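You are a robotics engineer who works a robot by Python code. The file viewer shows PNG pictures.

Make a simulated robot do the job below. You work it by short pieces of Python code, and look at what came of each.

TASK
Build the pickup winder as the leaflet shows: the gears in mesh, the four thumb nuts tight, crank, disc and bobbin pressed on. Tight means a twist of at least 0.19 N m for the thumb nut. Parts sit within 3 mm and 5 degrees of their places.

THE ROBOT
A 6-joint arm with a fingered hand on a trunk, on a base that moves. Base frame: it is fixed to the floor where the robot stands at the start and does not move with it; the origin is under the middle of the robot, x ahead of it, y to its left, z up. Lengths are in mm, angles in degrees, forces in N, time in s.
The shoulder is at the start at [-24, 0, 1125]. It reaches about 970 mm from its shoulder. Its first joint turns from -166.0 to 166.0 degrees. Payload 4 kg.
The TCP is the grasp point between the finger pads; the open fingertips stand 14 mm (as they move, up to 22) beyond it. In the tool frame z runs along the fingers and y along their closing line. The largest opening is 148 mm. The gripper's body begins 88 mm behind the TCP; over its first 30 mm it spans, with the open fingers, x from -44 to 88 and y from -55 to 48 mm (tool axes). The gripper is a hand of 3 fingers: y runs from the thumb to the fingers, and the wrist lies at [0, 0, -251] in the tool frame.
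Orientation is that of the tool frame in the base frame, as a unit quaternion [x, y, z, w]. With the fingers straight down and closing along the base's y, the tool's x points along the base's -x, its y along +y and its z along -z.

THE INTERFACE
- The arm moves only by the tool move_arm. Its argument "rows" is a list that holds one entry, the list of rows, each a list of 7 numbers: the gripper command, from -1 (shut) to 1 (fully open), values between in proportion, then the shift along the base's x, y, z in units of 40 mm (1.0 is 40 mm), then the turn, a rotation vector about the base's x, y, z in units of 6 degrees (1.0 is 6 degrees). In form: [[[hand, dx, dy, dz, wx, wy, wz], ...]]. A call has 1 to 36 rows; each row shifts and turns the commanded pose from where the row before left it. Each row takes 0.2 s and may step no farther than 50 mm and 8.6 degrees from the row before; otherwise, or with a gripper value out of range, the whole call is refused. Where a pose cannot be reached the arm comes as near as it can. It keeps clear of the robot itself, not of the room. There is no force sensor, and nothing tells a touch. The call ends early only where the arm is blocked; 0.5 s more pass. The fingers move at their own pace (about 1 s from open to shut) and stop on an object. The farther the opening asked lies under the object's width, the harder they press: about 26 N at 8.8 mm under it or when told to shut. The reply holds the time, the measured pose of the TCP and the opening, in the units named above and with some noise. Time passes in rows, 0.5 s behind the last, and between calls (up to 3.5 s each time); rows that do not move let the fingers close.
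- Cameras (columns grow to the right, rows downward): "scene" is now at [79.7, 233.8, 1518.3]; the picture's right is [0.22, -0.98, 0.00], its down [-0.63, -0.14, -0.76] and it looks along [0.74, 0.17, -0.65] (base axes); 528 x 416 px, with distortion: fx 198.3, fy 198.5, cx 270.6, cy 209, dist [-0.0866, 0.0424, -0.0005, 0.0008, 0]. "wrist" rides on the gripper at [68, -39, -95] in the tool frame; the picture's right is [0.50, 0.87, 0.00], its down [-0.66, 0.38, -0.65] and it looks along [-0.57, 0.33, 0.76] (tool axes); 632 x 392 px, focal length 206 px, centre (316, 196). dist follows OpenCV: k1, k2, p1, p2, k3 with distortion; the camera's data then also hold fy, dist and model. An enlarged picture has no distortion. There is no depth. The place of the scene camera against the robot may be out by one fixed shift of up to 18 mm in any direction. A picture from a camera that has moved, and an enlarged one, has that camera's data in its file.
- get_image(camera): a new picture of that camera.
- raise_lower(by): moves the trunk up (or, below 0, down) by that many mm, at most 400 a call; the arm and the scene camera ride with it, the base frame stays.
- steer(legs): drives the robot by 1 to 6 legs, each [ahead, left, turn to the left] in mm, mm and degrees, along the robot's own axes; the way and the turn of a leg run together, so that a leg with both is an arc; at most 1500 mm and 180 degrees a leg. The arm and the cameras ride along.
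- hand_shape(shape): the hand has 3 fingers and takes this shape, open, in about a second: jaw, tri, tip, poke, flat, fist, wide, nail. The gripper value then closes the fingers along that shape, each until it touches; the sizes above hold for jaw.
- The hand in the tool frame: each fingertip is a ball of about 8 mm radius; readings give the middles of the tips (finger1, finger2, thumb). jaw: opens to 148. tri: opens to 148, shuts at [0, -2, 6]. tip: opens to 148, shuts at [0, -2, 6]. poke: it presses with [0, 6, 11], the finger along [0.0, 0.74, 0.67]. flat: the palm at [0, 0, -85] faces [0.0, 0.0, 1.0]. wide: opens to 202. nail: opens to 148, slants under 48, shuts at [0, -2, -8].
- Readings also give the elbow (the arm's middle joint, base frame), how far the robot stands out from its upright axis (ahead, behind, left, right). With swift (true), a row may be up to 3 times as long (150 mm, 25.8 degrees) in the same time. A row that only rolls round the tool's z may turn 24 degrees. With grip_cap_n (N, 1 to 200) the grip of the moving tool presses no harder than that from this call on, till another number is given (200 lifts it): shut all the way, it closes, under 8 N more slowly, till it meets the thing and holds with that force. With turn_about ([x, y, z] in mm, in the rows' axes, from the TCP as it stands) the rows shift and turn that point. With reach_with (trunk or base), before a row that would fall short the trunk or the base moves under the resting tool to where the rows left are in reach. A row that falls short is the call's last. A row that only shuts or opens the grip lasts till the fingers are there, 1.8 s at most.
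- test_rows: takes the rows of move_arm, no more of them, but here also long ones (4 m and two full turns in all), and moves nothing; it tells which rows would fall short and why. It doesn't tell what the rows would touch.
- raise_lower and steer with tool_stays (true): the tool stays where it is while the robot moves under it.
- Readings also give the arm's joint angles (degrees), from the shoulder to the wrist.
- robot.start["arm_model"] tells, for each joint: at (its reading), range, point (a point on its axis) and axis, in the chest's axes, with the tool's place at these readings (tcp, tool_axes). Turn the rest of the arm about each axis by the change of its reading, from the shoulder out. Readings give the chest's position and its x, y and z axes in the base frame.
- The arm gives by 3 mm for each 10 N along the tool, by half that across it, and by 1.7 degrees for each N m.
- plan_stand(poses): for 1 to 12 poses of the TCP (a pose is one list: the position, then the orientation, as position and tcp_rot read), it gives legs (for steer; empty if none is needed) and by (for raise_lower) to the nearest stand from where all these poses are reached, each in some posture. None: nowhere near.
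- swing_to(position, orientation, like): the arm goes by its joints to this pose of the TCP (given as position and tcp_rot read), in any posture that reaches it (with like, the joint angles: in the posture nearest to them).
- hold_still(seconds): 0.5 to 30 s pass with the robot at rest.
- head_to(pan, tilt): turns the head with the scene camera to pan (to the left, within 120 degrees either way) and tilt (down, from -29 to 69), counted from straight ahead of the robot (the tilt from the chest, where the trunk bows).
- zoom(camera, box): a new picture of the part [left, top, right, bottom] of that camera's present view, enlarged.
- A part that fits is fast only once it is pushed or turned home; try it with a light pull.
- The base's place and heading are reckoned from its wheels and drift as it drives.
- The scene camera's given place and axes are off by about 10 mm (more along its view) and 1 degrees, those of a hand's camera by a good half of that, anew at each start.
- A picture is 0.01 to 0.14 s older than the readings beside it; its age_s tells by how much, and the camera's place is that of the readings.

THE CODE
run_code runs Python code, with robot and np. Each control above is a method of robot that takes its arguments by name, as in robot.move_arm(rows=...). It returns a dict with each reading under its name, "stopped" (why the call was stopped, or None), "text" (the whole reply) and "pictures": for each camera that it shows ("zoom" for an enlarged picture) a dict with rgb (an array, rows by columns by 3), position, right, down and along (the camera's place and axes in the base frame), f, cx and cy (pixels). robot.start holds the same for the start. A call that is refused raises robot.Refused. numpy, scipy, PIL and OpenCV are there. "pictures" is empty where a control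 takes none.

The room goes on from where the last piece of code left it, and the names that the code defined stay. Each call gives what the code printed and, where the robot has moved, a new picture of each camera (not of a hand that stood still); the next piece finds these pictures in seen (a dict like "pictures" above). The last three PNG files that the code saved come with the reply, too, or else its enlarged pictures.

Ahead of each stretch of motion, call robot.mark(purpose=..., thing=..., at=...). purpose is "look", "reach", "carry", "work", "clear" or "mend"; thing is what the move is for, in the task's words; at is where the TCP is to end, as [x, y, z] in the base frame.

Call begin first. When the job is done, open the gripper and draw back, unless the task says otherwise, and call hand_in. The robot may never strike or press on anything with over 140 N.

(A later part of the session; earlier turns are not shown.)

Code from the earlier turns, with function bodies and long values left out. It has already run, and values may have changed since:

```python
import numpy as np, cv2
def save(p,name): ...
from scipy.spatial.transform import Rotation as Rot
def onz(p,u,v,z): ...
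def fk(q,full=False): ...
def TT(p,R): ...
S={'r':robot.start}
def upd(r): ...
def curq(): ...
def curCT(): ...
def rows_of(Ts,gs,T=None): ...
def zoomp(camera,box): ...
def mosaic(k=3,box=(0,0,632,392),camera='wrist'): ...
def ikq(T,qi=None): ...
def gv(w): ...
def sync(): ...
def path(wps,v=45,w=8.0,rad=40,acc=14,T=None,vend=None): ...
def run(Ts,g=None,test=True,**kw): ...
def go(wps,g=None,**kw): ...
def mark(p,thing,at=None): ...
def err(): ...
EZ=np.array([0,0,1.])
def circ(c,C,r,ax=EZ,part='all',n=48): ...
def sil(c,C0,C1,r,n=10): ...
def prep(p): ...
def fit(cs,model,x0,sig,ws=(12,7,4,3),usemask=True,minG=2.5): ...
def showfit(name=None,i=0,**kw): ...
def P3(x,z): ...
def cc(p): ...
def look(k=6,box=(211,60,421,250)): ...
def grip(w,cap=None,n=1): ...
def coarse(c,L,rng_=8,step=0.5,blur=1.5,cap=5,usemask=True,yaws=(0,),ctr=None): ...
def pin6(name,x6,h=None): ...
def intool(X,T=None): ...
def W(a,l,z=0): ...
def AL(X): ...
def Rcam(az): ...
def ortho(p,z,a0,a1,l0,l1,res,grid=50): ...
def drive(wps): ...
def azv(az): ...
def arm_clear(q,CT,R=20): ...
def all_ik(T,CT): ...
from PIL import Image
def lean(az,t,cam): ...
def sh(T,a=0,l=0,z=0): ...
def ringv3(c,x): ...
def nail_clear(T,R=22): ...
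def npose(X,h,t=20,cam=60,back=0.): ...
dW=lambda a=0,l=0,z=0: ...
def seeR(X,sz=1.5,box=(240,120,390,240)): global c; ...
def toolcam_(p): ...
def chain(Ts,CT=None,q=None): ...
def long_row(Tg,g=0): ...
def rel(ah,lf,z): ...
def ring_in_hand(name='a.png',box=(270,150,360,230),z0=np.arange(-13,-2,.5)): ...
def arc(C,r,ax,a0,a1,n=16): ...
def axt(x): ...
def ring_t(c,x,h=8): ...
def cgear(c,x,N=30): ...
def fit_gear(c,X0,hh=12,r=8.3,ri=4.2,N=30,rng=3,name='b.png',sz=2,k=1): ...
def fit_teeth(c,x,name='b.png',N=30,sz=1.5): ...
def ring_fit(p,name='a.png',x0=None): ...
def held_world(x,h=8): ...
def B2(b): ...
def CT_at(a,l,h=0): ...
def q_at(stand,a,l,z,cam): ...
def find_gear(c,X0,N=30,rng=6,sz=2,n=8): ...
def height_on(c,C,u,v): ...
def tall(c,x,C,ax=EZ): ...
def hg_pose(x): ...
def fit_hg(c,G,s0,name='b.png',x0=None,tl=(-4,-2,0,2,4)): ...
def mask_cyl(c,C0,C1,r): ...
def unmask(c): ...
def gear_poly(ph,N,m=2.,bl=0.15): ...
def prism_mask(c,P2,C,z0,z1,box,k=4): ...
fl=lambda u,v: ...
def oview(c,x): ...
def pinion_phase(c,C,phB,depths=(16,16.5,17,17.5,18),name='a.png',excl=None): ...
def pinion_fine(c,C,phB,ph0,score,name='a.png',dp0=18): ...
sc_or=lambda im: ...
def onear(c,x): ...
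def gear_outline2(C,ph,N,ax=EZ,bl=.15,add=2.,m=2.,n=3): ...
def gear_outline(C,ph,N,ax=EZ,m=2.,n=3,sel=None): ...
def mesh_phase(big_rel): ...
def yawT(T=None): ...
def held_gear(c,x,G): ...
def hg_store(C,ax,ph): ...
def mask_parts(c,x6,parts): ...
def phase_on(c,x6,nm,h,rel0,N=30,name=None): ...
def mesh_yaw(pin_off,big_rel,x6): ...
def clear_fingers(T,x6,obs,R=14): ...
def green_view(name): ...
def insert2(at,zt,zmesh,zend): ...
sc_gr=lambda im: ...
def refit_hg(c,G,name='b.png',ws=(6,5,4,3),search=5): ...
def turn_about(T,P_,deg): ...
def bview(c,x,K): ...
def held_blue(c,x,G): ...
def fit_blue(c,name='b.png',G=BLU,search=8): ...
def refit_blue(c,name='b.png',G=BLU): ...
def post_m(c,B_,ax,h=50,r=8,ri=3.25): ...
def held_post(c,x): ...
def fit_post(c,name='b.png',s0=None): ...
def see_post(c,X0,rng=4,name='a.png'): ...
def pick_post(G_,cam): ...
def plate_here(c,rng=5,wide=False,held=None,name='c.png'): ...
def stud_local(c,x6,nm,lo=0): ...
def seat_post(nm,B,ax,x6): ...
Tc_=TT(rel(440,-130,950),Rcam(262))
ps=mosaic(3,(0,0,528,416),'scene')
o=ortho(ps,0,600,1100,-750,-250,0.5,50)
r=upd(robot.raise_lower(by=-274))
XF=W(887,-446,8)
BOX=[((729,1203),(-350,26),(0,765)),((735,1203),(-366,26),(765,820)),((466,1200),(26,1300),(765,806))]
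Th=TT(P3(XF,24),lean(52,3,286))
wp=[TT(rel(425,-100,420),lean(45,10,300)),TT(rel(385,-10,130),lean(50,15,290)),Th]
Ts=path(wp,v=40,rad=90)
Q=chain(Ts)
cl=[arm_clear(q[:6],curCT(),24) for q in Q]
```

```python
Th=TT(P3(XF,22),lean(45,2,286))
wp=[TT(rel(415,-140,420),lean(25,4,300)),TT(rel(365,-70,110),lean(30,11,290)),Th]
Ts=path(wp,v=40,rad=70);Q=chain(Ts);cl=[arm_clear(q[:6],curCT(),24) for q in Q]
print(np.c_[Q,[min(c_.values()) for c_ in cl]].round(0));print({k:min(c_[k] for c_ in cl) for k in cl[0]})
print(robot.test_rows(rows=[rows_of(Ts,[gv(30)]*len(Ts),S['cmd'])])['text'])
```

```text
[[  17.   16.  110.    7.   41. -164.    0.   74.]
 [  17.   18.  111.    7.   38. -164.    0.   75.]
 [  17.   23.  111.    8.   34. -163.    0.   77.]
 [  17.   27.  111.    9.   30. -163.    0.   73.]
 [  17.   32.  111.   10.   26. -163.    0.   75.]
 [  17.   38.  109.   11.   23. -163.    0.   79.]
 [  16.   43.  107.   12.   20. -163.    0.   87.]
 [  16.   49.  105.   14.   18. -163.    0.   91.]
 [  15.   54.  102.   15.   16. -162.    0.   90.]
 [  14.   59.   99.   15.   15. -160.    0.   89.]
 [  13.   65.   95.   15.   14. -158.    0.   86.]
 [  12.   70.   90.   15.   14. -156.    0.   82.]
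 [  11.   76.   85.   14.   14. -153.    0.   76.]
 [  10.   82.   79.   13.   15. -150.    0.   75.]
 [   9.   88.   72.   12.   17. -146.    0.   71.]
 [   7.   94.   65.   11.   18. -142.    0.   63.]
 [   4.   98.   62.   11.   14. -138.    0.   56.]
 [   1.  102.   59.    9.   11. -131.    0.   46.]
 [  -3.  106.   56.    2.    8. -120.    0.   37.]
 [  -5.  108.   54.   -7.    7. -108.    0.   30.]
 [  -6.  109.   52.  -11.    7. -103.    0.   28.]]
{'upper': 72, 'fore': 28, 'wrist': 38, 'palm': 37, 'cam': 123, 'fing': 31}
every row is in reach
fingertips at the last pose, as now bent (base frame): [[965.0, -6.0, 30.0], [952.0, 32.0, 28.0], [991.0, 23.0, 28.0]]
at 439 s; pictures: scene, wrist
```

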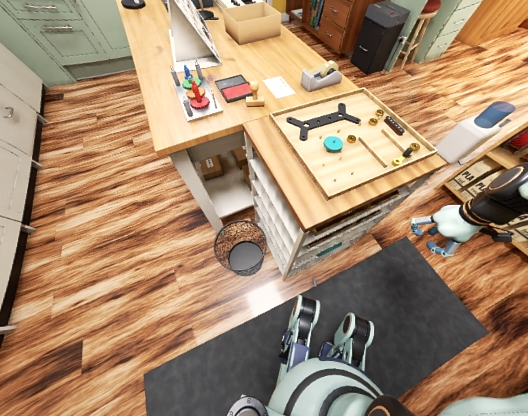

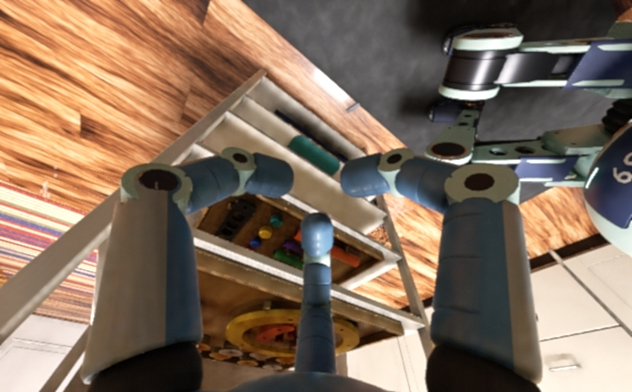

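```python
Th=TT(P3(XF,30),lean(45,3,286));wp[-1]=Th;WPF=wp
Ts=path(wp,v=40,rad=70,acc=10);mark('mend','fallen grey post',Th[:3,3])
r=run(Ts,gv(40));err();print(r['fingertips'])
p=look(6,(220,70,420,250));save(p,'a.png');c=cc(p)
```

```text
cam-cmd [ 0.26  0.07 -3.32] [ 0.13  0.23 -0.02] read-cmd [-0.3 -0.4 -1.2] w 38.6 q [  -6.1  108.1   53.6   -6.8    7.3 -107.1] t 444.0
[[24.6, 13.7, -7.5], [-23.9, 14.7, -7.9], [0.6, -27.9, -7.1]]
at 444 s; pictures: scene, wrist, a.png
```

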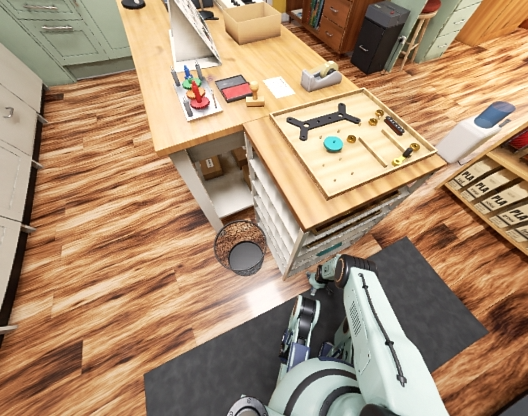

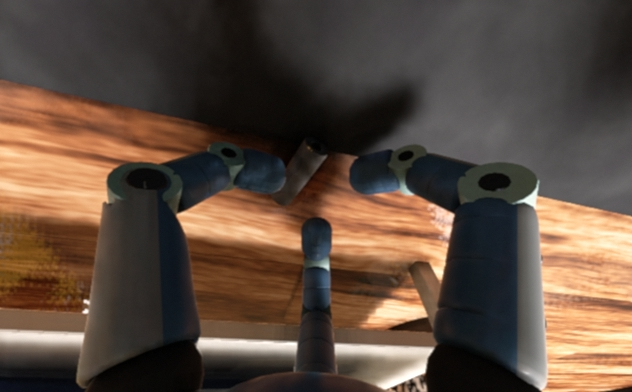

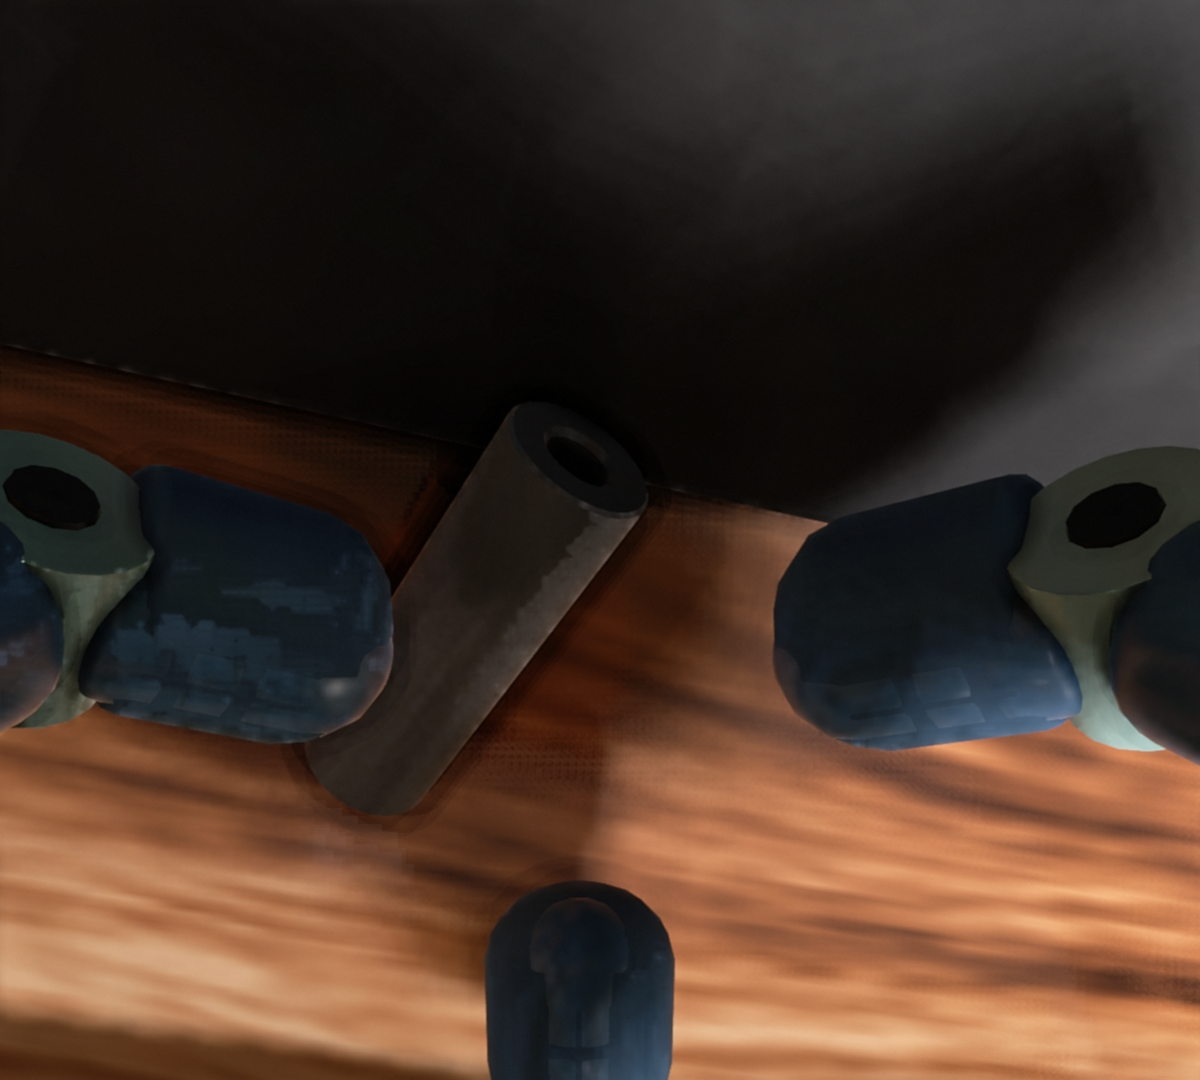

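```python
def bright(p,g=.55):
    p=dict(p);p['rgb']=np.clip((p['rgb']/255.)**g*300,0,255).astype(np.uint8);prep(p);return p
cb=cc(bright(p))
E1=onz(cb,578,457,8);E0=onz(cb,365,760,8);print(AL(E1),AL(E0),np.linalg.norm(E1-E0))
```

```text
[ 890.593 -461.527    8.   ] [ 905.287 -415.597    8.   ] 48.22351412658117
at 444 s; pictures: none, as the robot has not moved
```

```python
def lie_ax(x): return azv(x[3])*np.cos(np.radians(x[4]))+EZ*np.sin(np.radians(x[4]))
def lie_m(c,x):
    ax=lie_ax(x);return post_m(c,np.array(x[:3])-ax*24.9,ax,49.8,8,3.33)
def see_lie(x0,rng=2,box=(220,70,420,250),name='a.png',sig=(3,3,3,4,2),usemask=True):
    cb=cc(bright(look(6,box)));x0=np.array(x0,float)
    if rng: s,d,_=coarse(cb,lie_m(cb,x0),rng,.3,blur=1.2,usemask=usemask);x0[:3]+=d
    x=fit(cb,lie_m,x0,sig,ws=(9,6,4,3),minG=.6,usemask=usemask);print('lying post',AL(x[:3]).round(1),x[3:].round(1),S['q'],S['sd'].round(2),'in tool',intool(x[:3]).round(1));showfit(name,k=2);return x
xl=see_lie([*((E0+E1)/2),252.3,0])
```

```text
lying post [ 898.5 -442.1   14.5] [254.3   6.6] n=92 in=0.98 med=0.20 [0.09 0.09 0.2  0.1  0.2 ] in tool [ -7.2 -10.7  14.9]
at 444 s; pictures: a.png
```

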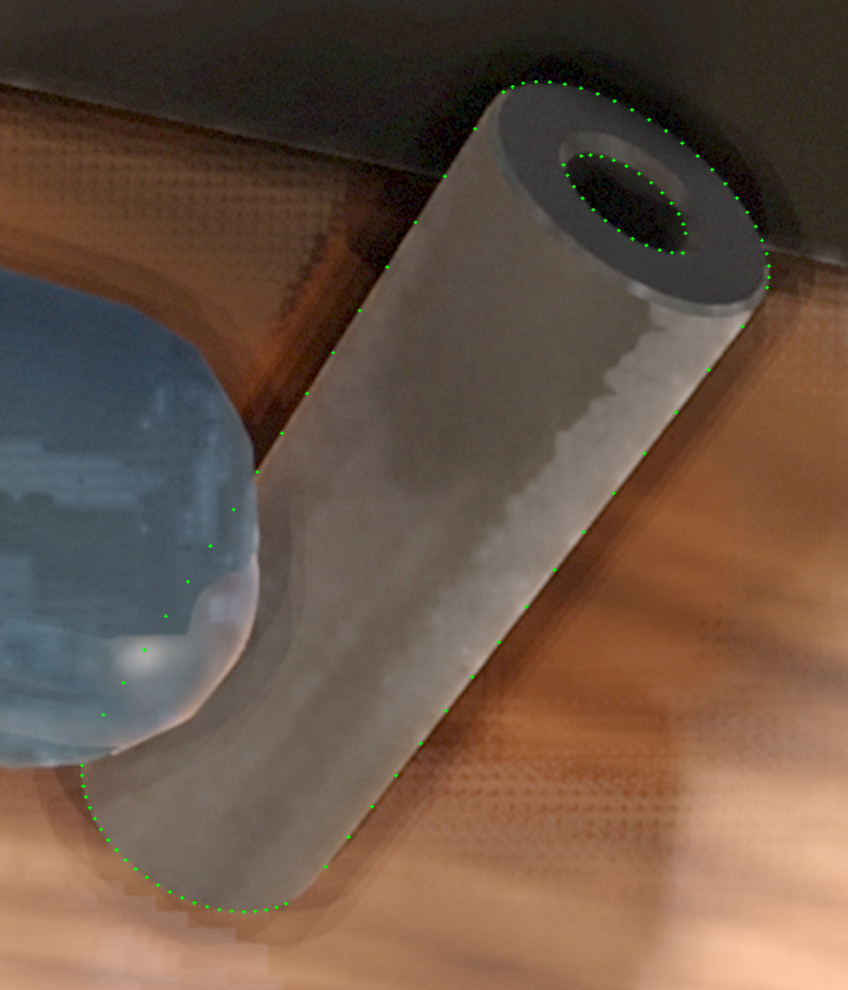

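```python
pw=robot.get_image(camera='wrist')['pictures']['wrist'];pw['Tc']=S['cmd'].copy();cw=cc(pw)
for uv in ((30,336),(230,343),(400,350)):print([AL(onz(cw,*uv,z_)).round(0) for z_ in (67,80)])
print('leg',AL(onz(cw,412,265,3.6)).round(0),AL(onz(cw,428,262,3.6)).round(0))
def lie_T(x,tilt,dz=0):
    ax=azv(x[3])*np.cos(np.radians(tilt))+EZ*np.sin(np.radians(tilt));zz=-(EZ-ax*ax[2]);zz/=np.linalg.norm(zz);R=np.c_[ax,np.cross(zz,ax),zz]
    return TT(np.array(x[:3])-R@np.array([0,-5.3,-8.0])+EZ*dz,R)
for tl in (3,5,6.6):
    Tg=lie_T(xl,tl,-.3);q,e=ikq(Tg);print(tl,q.round(0),e,arm_clear(q,curCT(),28),AL((Tg@[0,0,-251,1])[:3]).round(0))
z=zoomp('scene',[280,235,390,322]);save(z,'b.png');save(mosaic(2),'a.png')
```

```text
[array([1069., -283.,   67.]), array([1035., -333.,   80.])]
[array([ 923., -290.,   67.]), array([ 920., -338.,   80.])]
[array([ 757., -295.,   67.]), array([ 790., -342.,   80.])]
leg [ 750. -351.    4.] [ 736. -360.    4.]
3 [  -7.  114.   42.  -12.   13. -100.] 0.0017813416528488577 {'upper': 87, 'fore': 16, 'wrist': 26, 'palm': 28, 'cam': 115, 'fing': 24} [ 897. -428.  257.]
5 [  -7.  115.   39.  -12.   17. -100.] 0.008627498077648179 {'upper': 89, 'fore': 8, 'wrist': 18, 'palm': 24, 'cam': 110, 'fing': 23} [ 899. -420.  256.]
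6.6 [  -7.  116.   36.  -12.   21. -100.] 0.03449521505361149 {'upper': 92, 'fore': 2, 'wrist': 12, 'palm': 20, 'cam': 107, 'fing': 22} [ 901. -414.  256.]
at 444 s; pictures: b.png, a.png
```

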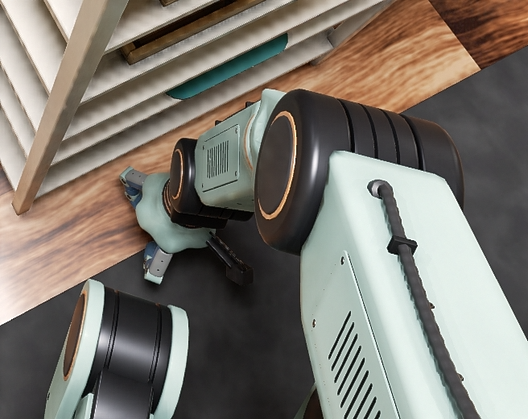

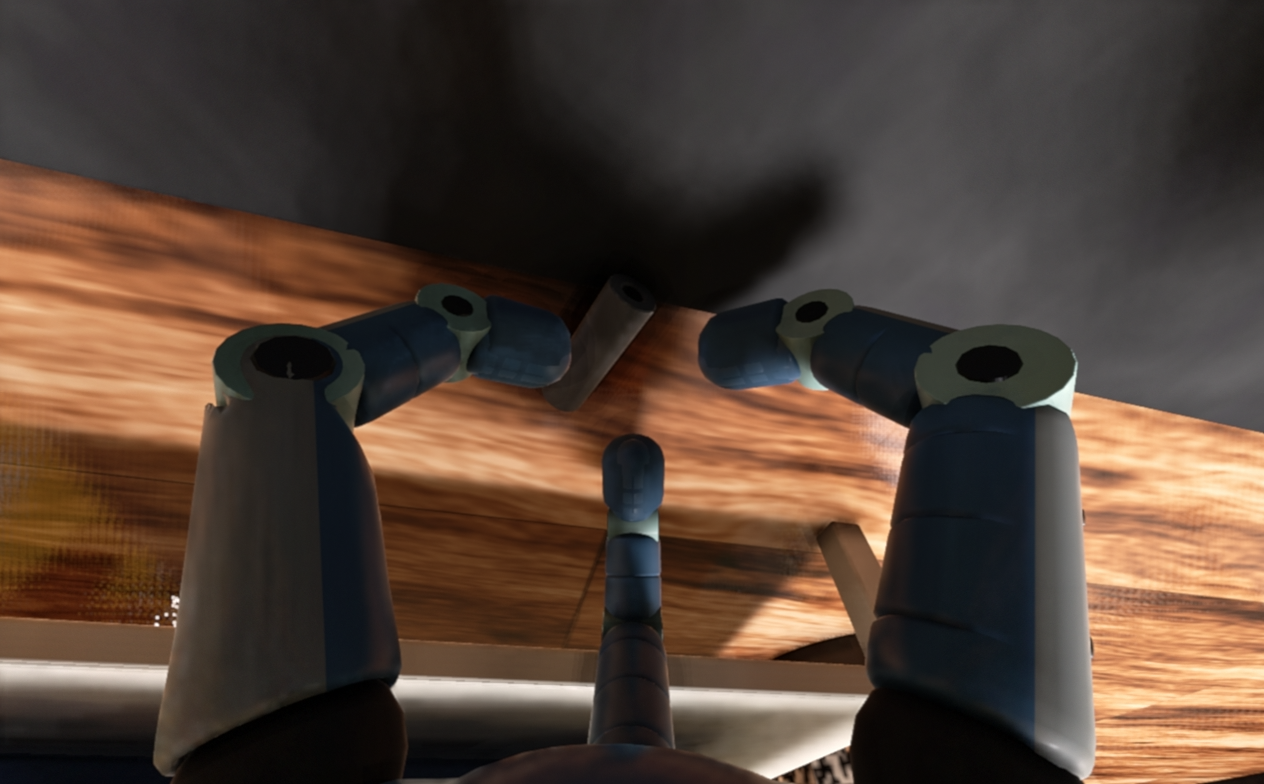

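```python
Tg=lie_T(xl,4.5,-.3);mark('mend','fallen grey post',Tg[:3,3])
r=go([sh(Tg,0,0,14),Tg],v=9,acc=4,rad=8);err();print(r['fingertips'])
x2=see_lie(xl,2.5)
```

```text
cam-cmd [-0.07 -0.88 -2.82] [0.33 0.08 0.19] read-cmd [ 0.4  0.4 -0.9] w 38.6 q [  -6.8  115.    39.6  -11.2   15.7 -100.9] t 445.2
[[24.6, 13.7, -7.5], [-23.9, 14.7, -7.9], [0.6, -27.9, -7.1]]
lying post [ 898.5 -441.9   13.5] [254.    6.8] n=104 in=1.00 med=0.15 [0.07 0.07 0.15 0.09 0.18] in tool [-0.2 -5.2 -7.3]
at 445 s; pictures: scene, wrist, a.png
```

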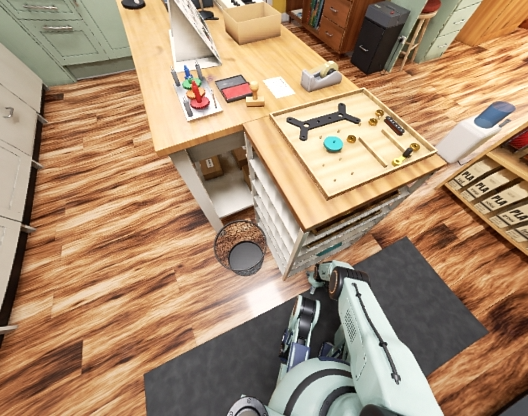

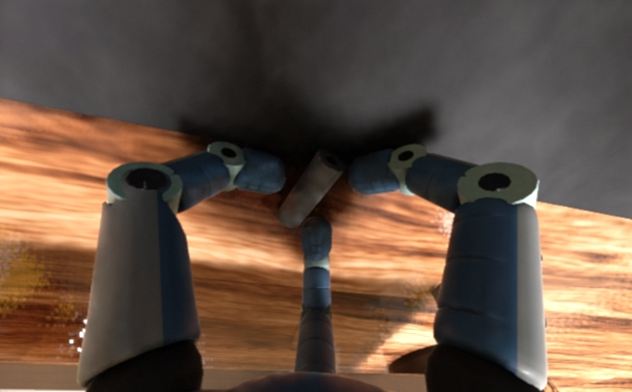

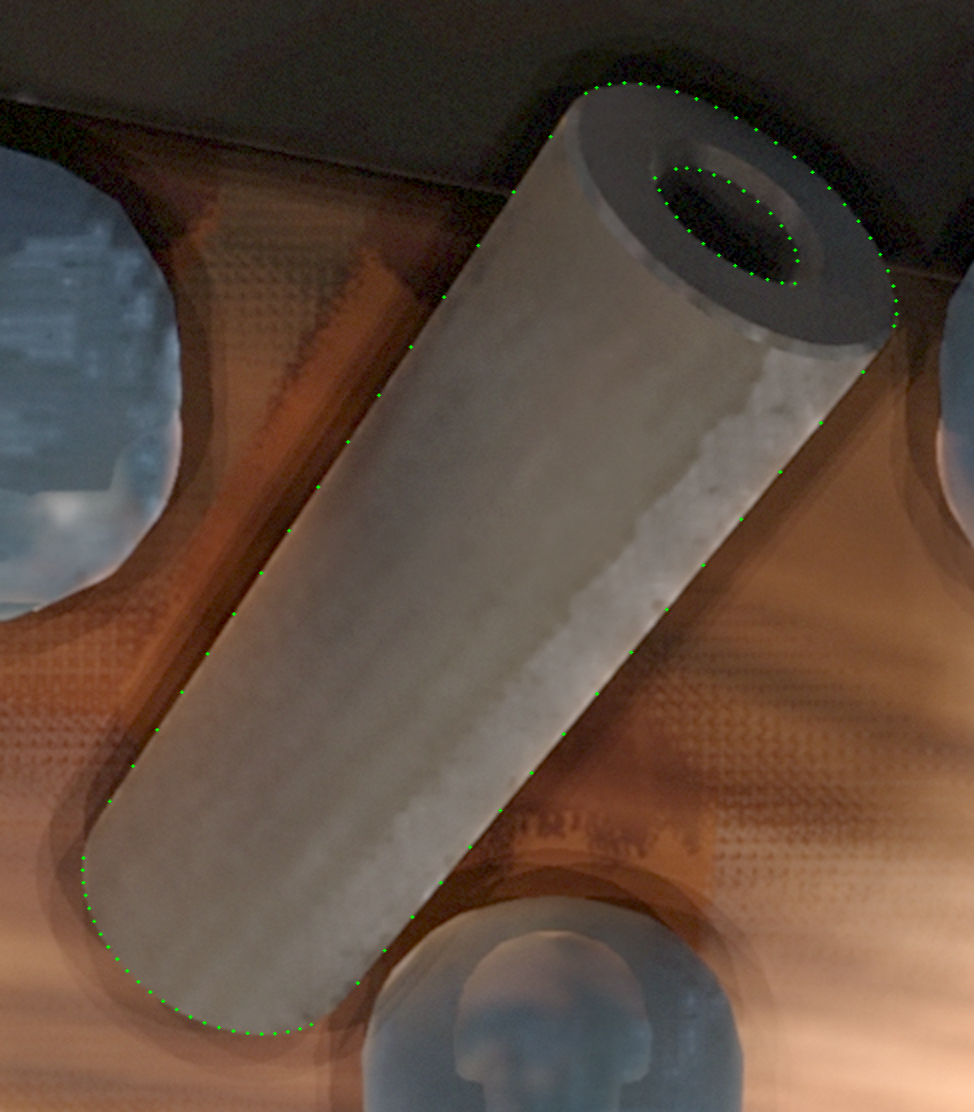

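```python
Tg=sh(S['cmd'],0,0,-1.2);r=run([Tg]);r=grip(None,7)
x3=see_lie(x2,1.5,name='a.png')
r=run([sh(Tg,0,0,6),sh(Tg,0,0,14)]);print(r['fingertips'],r['width'])
x4=x3.copy();x4[2]+=14;x4=see_lie(x4,1.5,name='b.png')
```

```text
w 20.3 [[14.9, 9.4, -7.8], [-12.2, 7.9, -8.2], [-0.8, -21.1, -8.1]] t 447.0
lying post [ 899.7 -442.5   13.6] [252.4   6.4] n=81 in=1.00 med=0.11 [0.08 0.09 0.19 0.1  0.21] in tool [ 0.1 -6.6 -8.6]
[[8.6, 7.2, -9.0], [-9.3, 7.0, -9.5], [0.0, -18.2, -9.4]] 17.0
lying post [ 898.3 -441.8   29.4] [253.9   6.8] n=79 in=0.94 med=0.21 [0.08 0.08 0.16 0.09 0.17] in tool [ -0.1  -5.  -10.4]
at 448 s; pictures: scene, wrist, a.png, b.png
```

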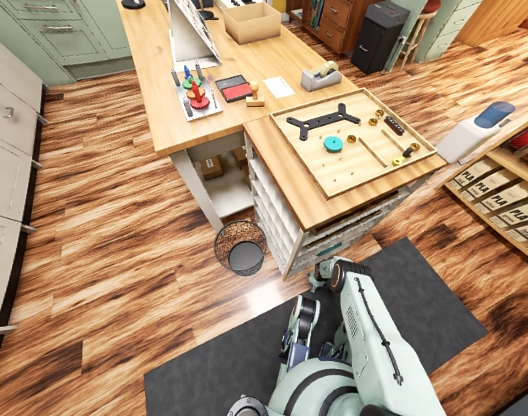

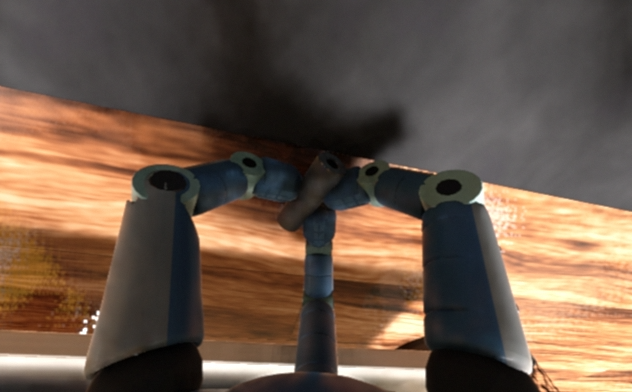

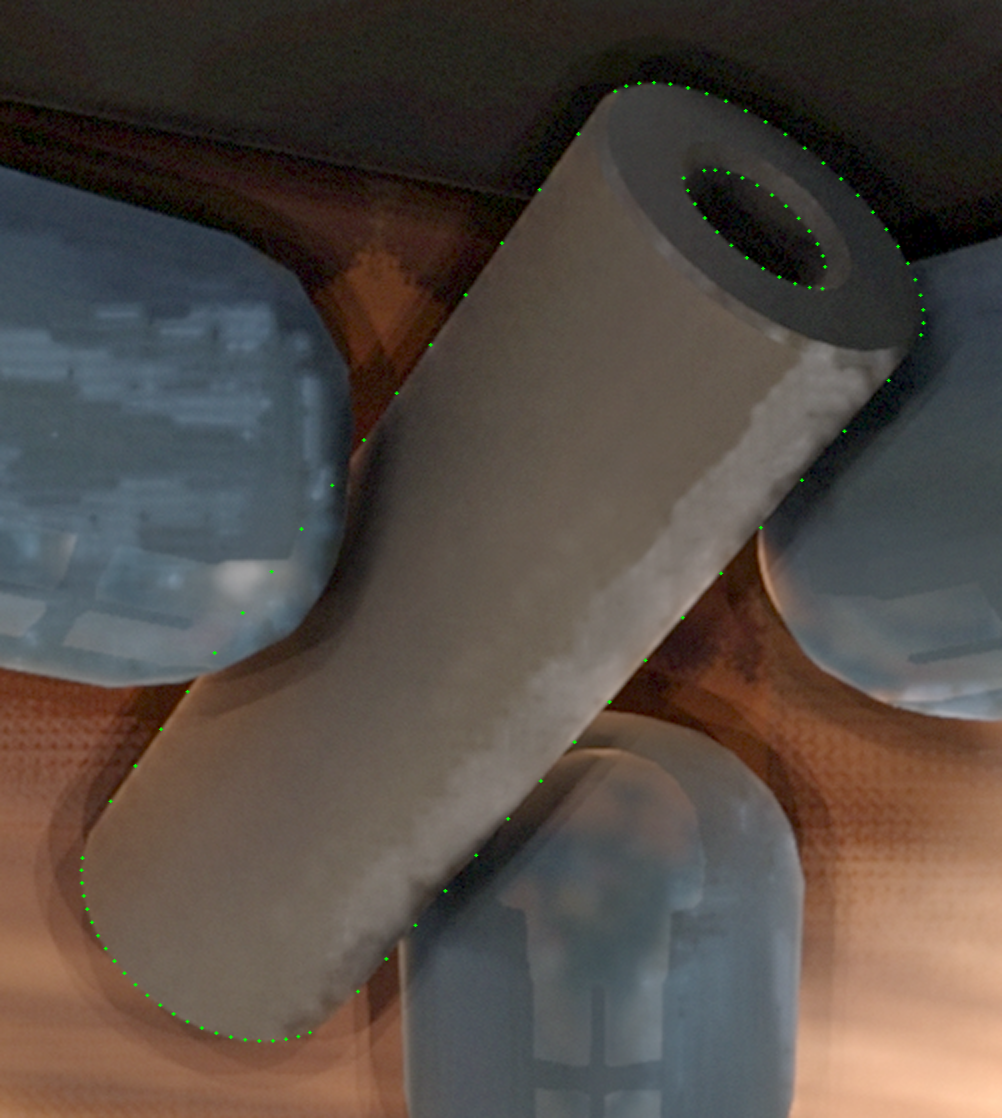

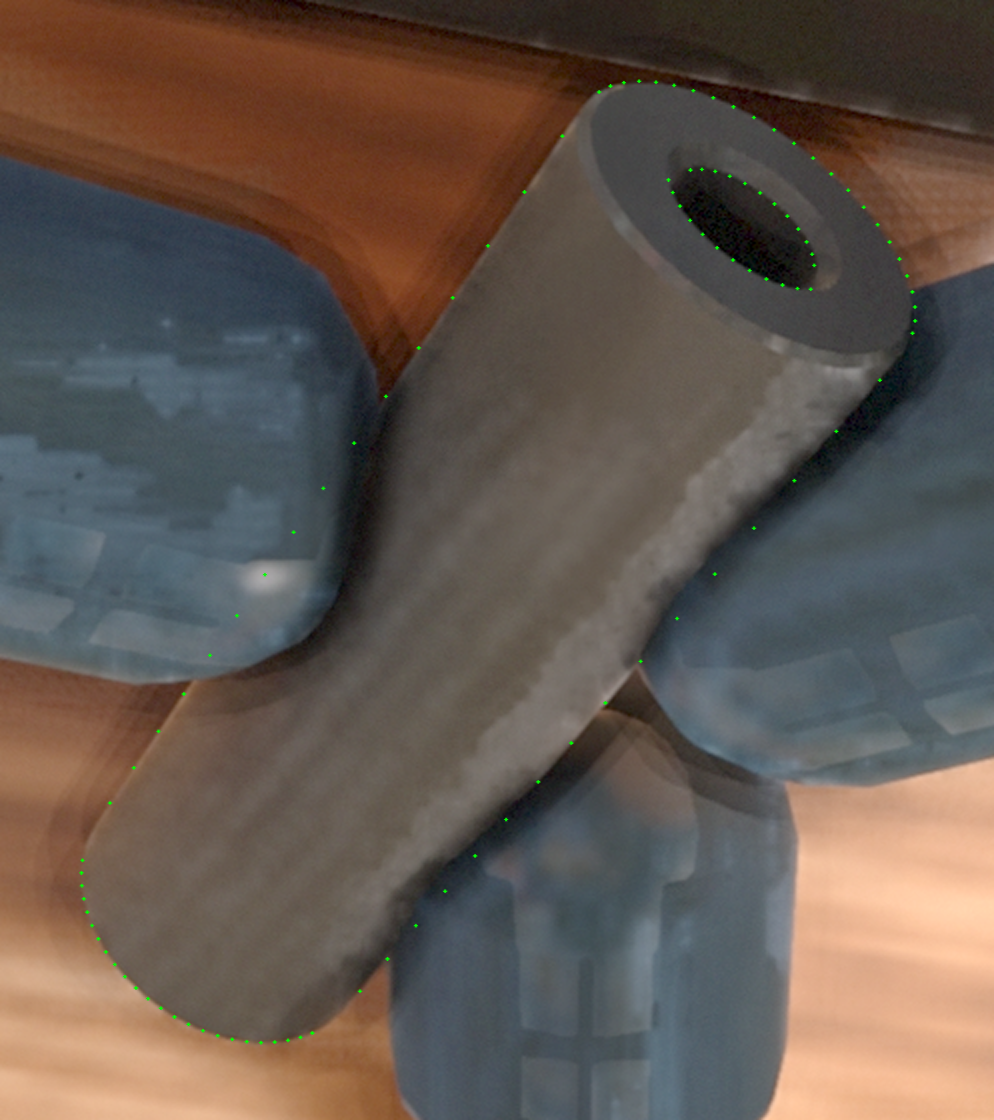

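```python
def held_lie(name='b.png'):
    p=look(6,(260,130,370,250));cb=cc(bright(p,.75));xt=S['lie'];T_=S['cmd']
    def m_(c,x):
        ax=np.array([1,np.tan(np.radians(x[3])),np.tan(np.radians(x[4]))]);ax/=np.linalg.norm(ax);C=T_[:3,:3]@np.array(x[:3])+T_[:3,3];ax=T_[:3,:3]@ax
        B_=C-ax*24.9;T1=C+ax*24.9
        return [circ(c,B_+ax*.3,8,ax,(-65,65)),sil(c,B_+ax*1,B_+ax*9,8,5),sil(c,T1-ax*9,T1-ax*1,8,5),circ(c,T1-ax*.2,7.9,ax,(95,265)),circ(c,T1-ax*.7,3.33,ax,(110,250),24),circ(c,T1,4.03,ax,(-60,60),24)]
    x=fit(cb,m_,xt,[2,2,2,4,4],ws=(14,9,6,4,3),minG=.6,usemask=False);S['lie']=x;print('post in tool',x.round(2),S['q'],S['r']['fingertips'],S['r']['width'])
    if name:showfit(name,k=1)
    ax=np.array([1,np.tan(np.radians(x[3])),np.tan(np.radians(x[4]))]);ax/=np.linalg.norm(ax);ax=T_[:3,:3]@ax
    return T_[:3,:3]@np.array(x[:3])+T_[:3,3]-ax*24.9,ax
S['lie']=np.array([-.1,-5,-10.4,0,-2.3]);held_lie('a.png')
mark('carry','grey post',rel(430,-130,680))
Tc_=TT(rel(440,-130,680),Rcam(270))
Ts=path([TT(P3(XF,45),lean(45,5,284)),TT(rel(365,-70,110),lean(30,11,284)),TT(rel(415,-140,420),lean(25,4,278)),Tc_],v=26,rad=70,acc=3,w=4);Q=chain(Ts);cl=[arm_clear(q[:6],curCT(),18) for q in Q];print(len(Ts),Q[[0,3,6,10,15,-1]].round(0),min(min(c_.values()) for c_ in cl))
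r=run(Ts);held_lie('b.png');err()
```

```text
post in tool [ -0.12  -5.02 -10.36   0.41  -2.28] n=92 in=0.93 med=0.24 [[8.6, 7.2, -9.0], [-9.3, 7.0, -9.5], [0.0, -18.2, -9.4]] 17.0
36 [[  -7.  110.   48.  -14.   13.  -98.    0.]
 [  -5.  104.   58.   -3.    9. -111.    0.]
 [   1.  100.   62.    8.   13. -127.    0.]
 [   9.   89.   71.   12.   17. -138.    0.]
 [  12.   69.   91.   16.   14. -143.    0.]
 [  17.   15.  110.    6.   42. -124.    0.]] 12
post in tool [-0.41 -5.61 -9.66  0.38 -2.43] n=92 in=0.84 med=0.24 [[8.3, 5.5, -10.4], [-9.3, 7.0, -9.5], [-1.0, -18.7, -7.8]] 15.1
cam-cmd [ 0.97  0.35 -1.54] [-0.23 -0.24 -0.14] read-cmd [ 0.1 -0.6 -0.1] w 15.1 q [  16.4   14.9  109.8    5.4   42.  -123.8] t 455.6
at 456 s; pictures: scene, wrist, a.png, b.png
```

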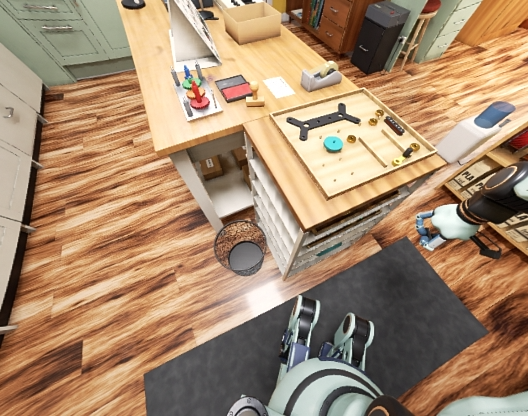

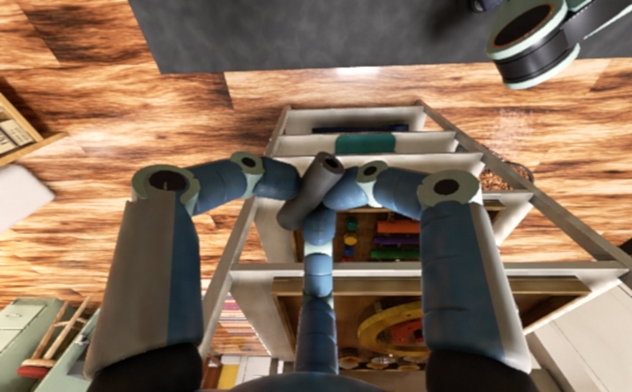

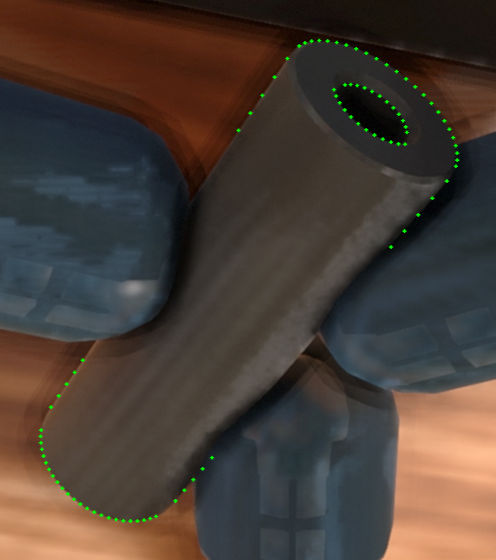

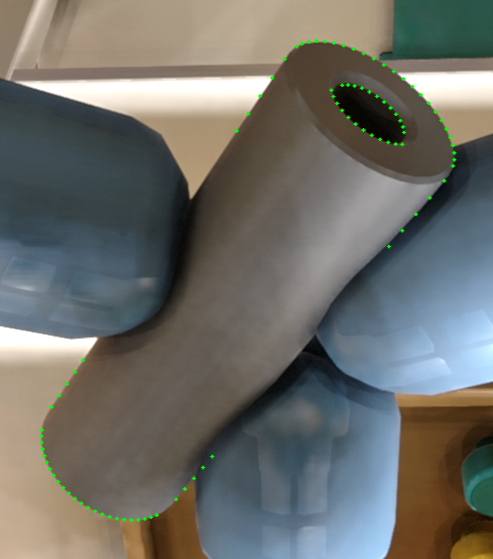

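```python
r=upd(robot.raise_lower(by=270));print(r['position'],r['trunk travel left (down, up)'],r['joint angles']);Rk=S['cmd'][:3,:3].copy();sync();held_lie('b.png')
ps=mosaic(4,(170,80,400,240),'scene');o=ortho(ps,879,500,800,50,400,0.4,50);Image.fromarray(o).save('o.png')
def Rhor(az): z_=azv(az);return np.c_[EZ,np.cross(z_,EZ),z_]
for az in (80,88,95):
  for zc in (935,878):
    R_=Rhor(az);T_=TT(W(673,124,zc)-R_@S['lie'][:3],R_);q,e=ikq(T_,[-46,55,60,0,-35,90]);print(az,zc,q.round(0),round(e,2))
```

```text
[1164.8, 82.7, 948.5] [-270.0, 47.0] [15.5, 21.9, 0.0, 107.1, 3.1, 43.1, -121.4]
post in tool [ -0.07  -5.19 -10.35   0.18  -1.57] n=92 in=0.93 med=0.30 [[9.3, 7.2, -11.4], [-9.2, 8.1, -10.7], [-0.7, -19.4, -9.2]] 16.2
80 935 [-46.  71.  62.  15. -51.  74.] 0.0
80 878 [-45.  79.  54.  14. -51.  75.] 0.0
88 935 [-43.  70.  63.   1. -49.  84.] 0.03
88 878 [-43.  78.  56.   0. -50.  84.] 0.0
95 935 [-40.  70.  62. -12. -49.  93.] 0.05
95 878 [-40.  78.  55. -12. -49.  93.] 0.0
at 459 s; pictures: scene, wrist, b.png, o.png
```

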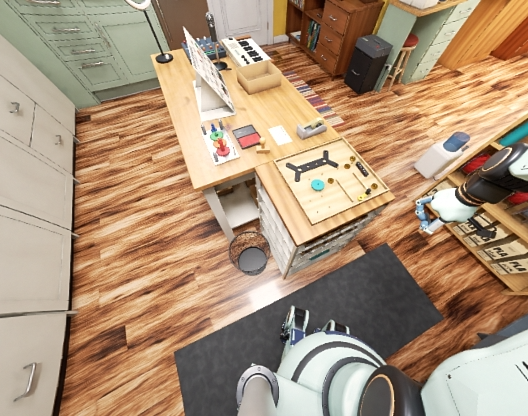

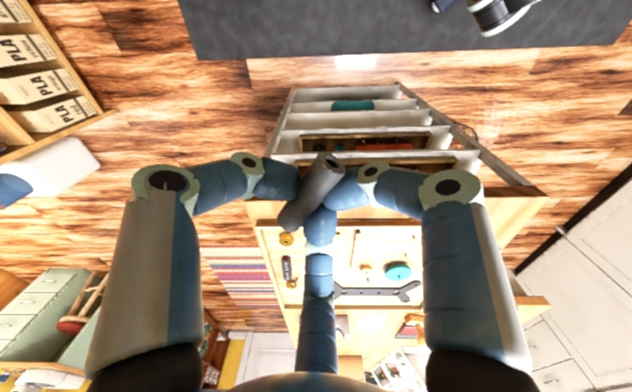

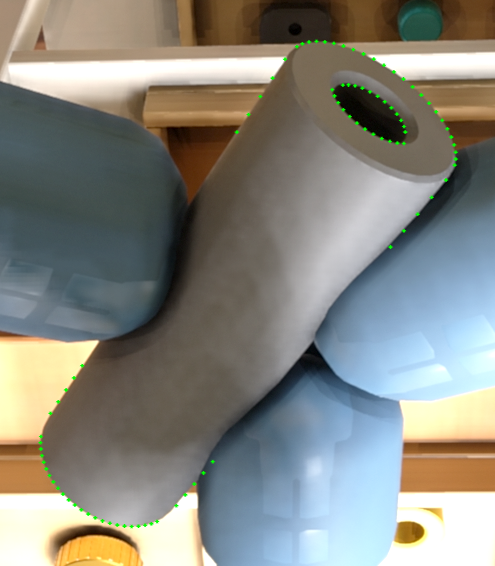

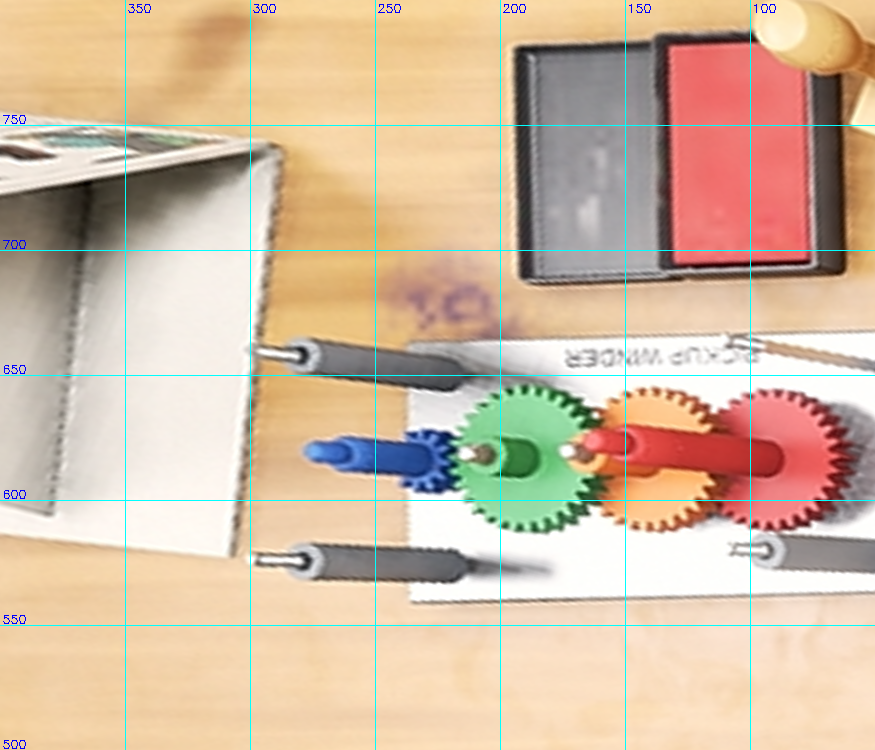

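```python
def joint_spline(qs,vmax=30,wmax=7.5,k=.25):
    from scipy.interpolate import PchipInterpolator as PI
    qs=np.array([curq()]+list(qs));CT=curCT();off=np.linalg.inv(CT@fk(qs[0]))@S['cmd']
    f=PI(np.linspace(0,1,len(qs)),qs);u=np.linspace(0,1,300);Tt=[CT@fk(q)@off for q in f(u)]
    P=np.array([t[:3,3] for t in Tt]);RR=Rot.from_matrix(np.array([t[:3,:3] for t in Tt]))
    ds=np.maximum(np.linalg.norm(np.diff(P,axis=0),axis=1)/vmax,np.degrees((RR[1:]*RR[:-1].inv()).magnitude())/wmax);s=np.r_[0,np.cumsum(ds)]
    n=int(np.ceil(s[-1]/(1-k)));t=np.linspace(0,1,n+1)[1:]
    t=np.where(t<k,t*t/(2*k*(1-k)),np.where(t>1-k,1-(1-t)**2/(2*k*(1-k)),(t-k/2)/(1-k)))
    Q=f(np.interp(t*s[-1],s,u));return [CT@fk(q)@off for q in Q],Q
R_=Rhor(88);Th=TT(W(665,100,945)-R_@S['lie'][:3],R_);qh,e=ikq(Th,[-43,70,63,1,-49,84])
qm=np.array([-18,32,92,1,34,10.])
Ts,Q=joint_spline([qm,qh],vmax=34,wmax=8,k=.15)
print(len(Ts));print(np.c_[Q,[AL(t[:3,3]) for t in Ts],[min(arm_clear(q,curCT(),18).values()) for q in Q]].round(0)[::2])
print(robot.test_rows(rows=[rows_of(Ts[:36],[-1]*36,S['cmd'])])['text'])
```

```text
31
[[  15.   22.  107.    3.   43. -120. 1089. -492.  948.  157.]
 [  13.   22.  106.    3.   43. -111. 1085. -474.  951.  150.]
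 [   9.   22.  105.    2.   43.  -93. 1073. -437.  954.  141.]
 [   4.   23.  103.    2.   42.  -72. 1057. -392.  955.  136.]
 [  -1.   25.  101.    2.   41.  -51. 1036. -346.  954.  132.]
 [  -7.   27.   98.    1.   39.  -30. 1009. -296.  950.  126.]
 [ -12.   29.   95.    1.   37.   -9.  975. -242.  944.  118.]
 [ -18.   32.   92.    1.   34.   10.  935. -188.  938.  111.]
 [ -23.   35.   89.    1.   28.   26.  898. -133.  930.  101.]
 [ -27.   39.   86.    1.   19.   39.  866.  -75.  921.   90.]
 [ -31.   44.   83.    1.    8.   50.  831.  -17.  916.   83.]
 [ -34.   49.   80.    1.   -7.   60.  793.   38.  915.   76.]
 [ -38.   55.   77.    1.  -23.   70.  749.   82.  922.   75.]
 [ -41.   61.   74.    2.  -39.   78.  707.  106.  933.   74.]
 [ -43.   65.   73.    2.  -50.   82.  679.  111.  942.   81.]
 [ -44.   66.   72.    2.  -54.   83.  670.  111.  944.   82.]]
every row is in reach
fingertips at the last pose, as now bent (base frame): [[502.0, 372.0, 954.0], [502.0, 372.0, 936.0], [479.0, 361.0, 945.0]]
at 459 s; pictures: scene, wrist
```

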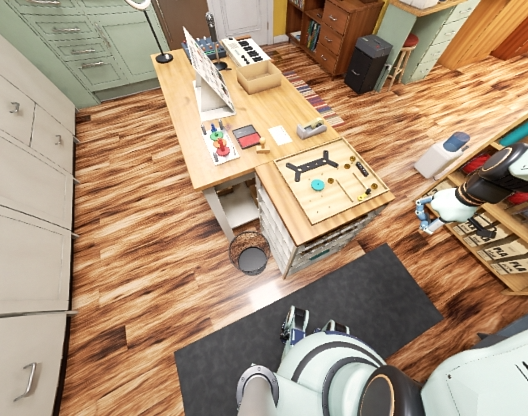

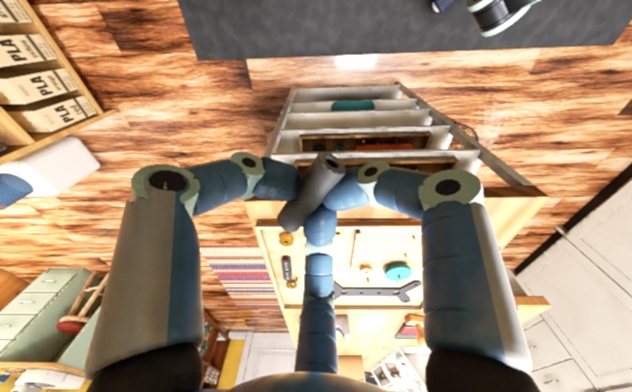

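```python
BOX=[((729,1203),(-350,26),(0,765)),((735,1203),(-366,26),(765,850)),((466,1200),(26,1300),(765,820)),((760,850),(50,130),(800,878)),((570,690),(100,330),(800,880)),((600,645),(130,170),(800,898))]
Ts,Q=joint_spline([np.array([-20,28,90,1,38,5.]),np.array([-38,44,81,1,-5,66.]),qh],vmax=34,wmax=7.5,k=.15)
print(len(Ts));print(np.c_[Q,[AL(t[:3,3]) for t in Ts],[min(arm_clear(q,curCT(),18).values()) for q in Q]].round(0)[::2])
print(robot.test_rows(rows=[rows_of(Ts[:36],[-1]*36,S['cmd'])])['text'])
```

```text
31
[[  15.   22.  107.    3.   43. -120. 1089. -491.  949.  132.]
 [  13.   22.  106.    3.   43. -111. 1086. -468.  953.  123.]
 [   8.   22.  103.    3.   43.  -94. 1075. -422.  961.  116.]
 [   2.   23.  101.    2.   43.  -73. 1056. -369.  969.  118.]
 [  -4.   24.   98.    2.   42.  -53. 1031. -316.  976.  123.]
 [  -9.   25.   95.    1.   41.  -32.  999. -265.  983.  127.]
 [ -15.   26.   92.    1.   40.  -12.  960. -215.  988.  130.]
 [ -21.   28.   90.    1.   38.    7.  915. -167.  990.  131.]
 [ -26.   31.   87.    1.   32.   25.  873. -115.  988.  127.]
 [ -30.   34.   85.    1.   23.   40.  833.  -60.  983.  122.]
 [ -34.   38.   84.    1.   11.   53.  793.   -6.  981.  114.]
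 [ -38.   43.   81.    1.   -3.   65.  754.   45.  980.   85.]
 [ -41.   50.   78.    1.  -19.   74.  715.   88.  975.   69.]
 [ -43.   58.   75.    1.  -36.   81.  682.  111.  963.   48.]
 [ -44.   64.   73.    2.  -49.   83.  671.  113.  950.   27.]
 [ -44.   66.   72.    2.  -54.   83.  670.  111.  944.   21.]]
every row is in reach
fingertips at the last pose, as now bent (base frame): [[502.0, 372.0, 954.0], [502.0, 372.0, 936.0], [478.0, 361.0, 945.0]]
at 459 s; pictures: scene, wrist
```

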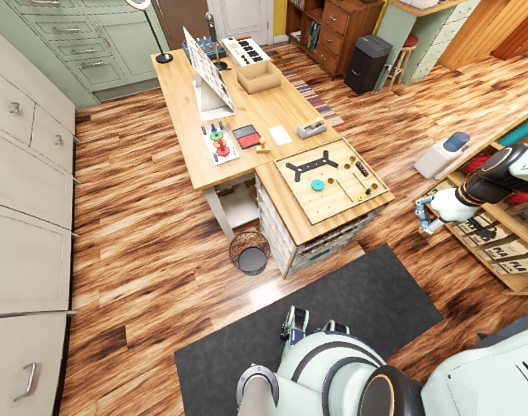

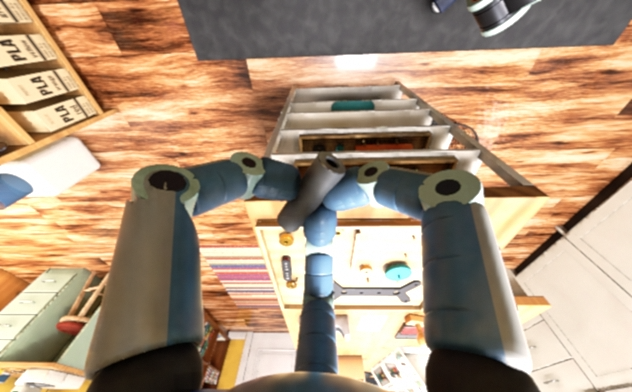

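```python
Ts,Q=joint_spline([np.array([-20,28,90,1,38,5.]),np.array([-38,44,81,1,-5,66.]),qh],vmax=30,wmax=6.6,k=.15);print(len(Ts))
mark('carry','grey post',Ts[-1][:3,3])
r=run(Ts);err();B,ax=held_lie('b.png');print(AL(B),ax)
c=cc(look(5,(60,20,560,330)));x6=plate_here(c,22,wide=True,held=(B,B+ax*50,8.6));print((pin6('tFR',x6)-B).round(1))
```

```text
35
cam-cmd [-1.18  1.53  0.15] [ 0.3  -0.03  0.1 ] read-cmd [-1.   1.6  0.4] w 16.2 q [-43.9  66.2  71.4   1.9 -53.7  83.1] t 466.9
post in tool [  0.2   -5.19 -10.52  -0.11  -1.36] n=92 in=0.83 med=0.27 [[9.3, 7.2, -11.4], [-8.6, 6.7, -11.3], [-0.7, -19.4, -9.2]] 16.2
[664.366 101.004 919.729] [ 0.011 -0.022  1.   ]
plate [622.   216.23 812.04] [32.63  0.06  0.14] n=210 in=0.60 med=0.82
plate [621.97 217.56 811.2 ] [32.85  0.12  0.29] n=191 in=0.68 med=0.54
[ -8.5  18.6 -43.9]
at 467 s; pictures: scene, wrist, b.png, c.png
```

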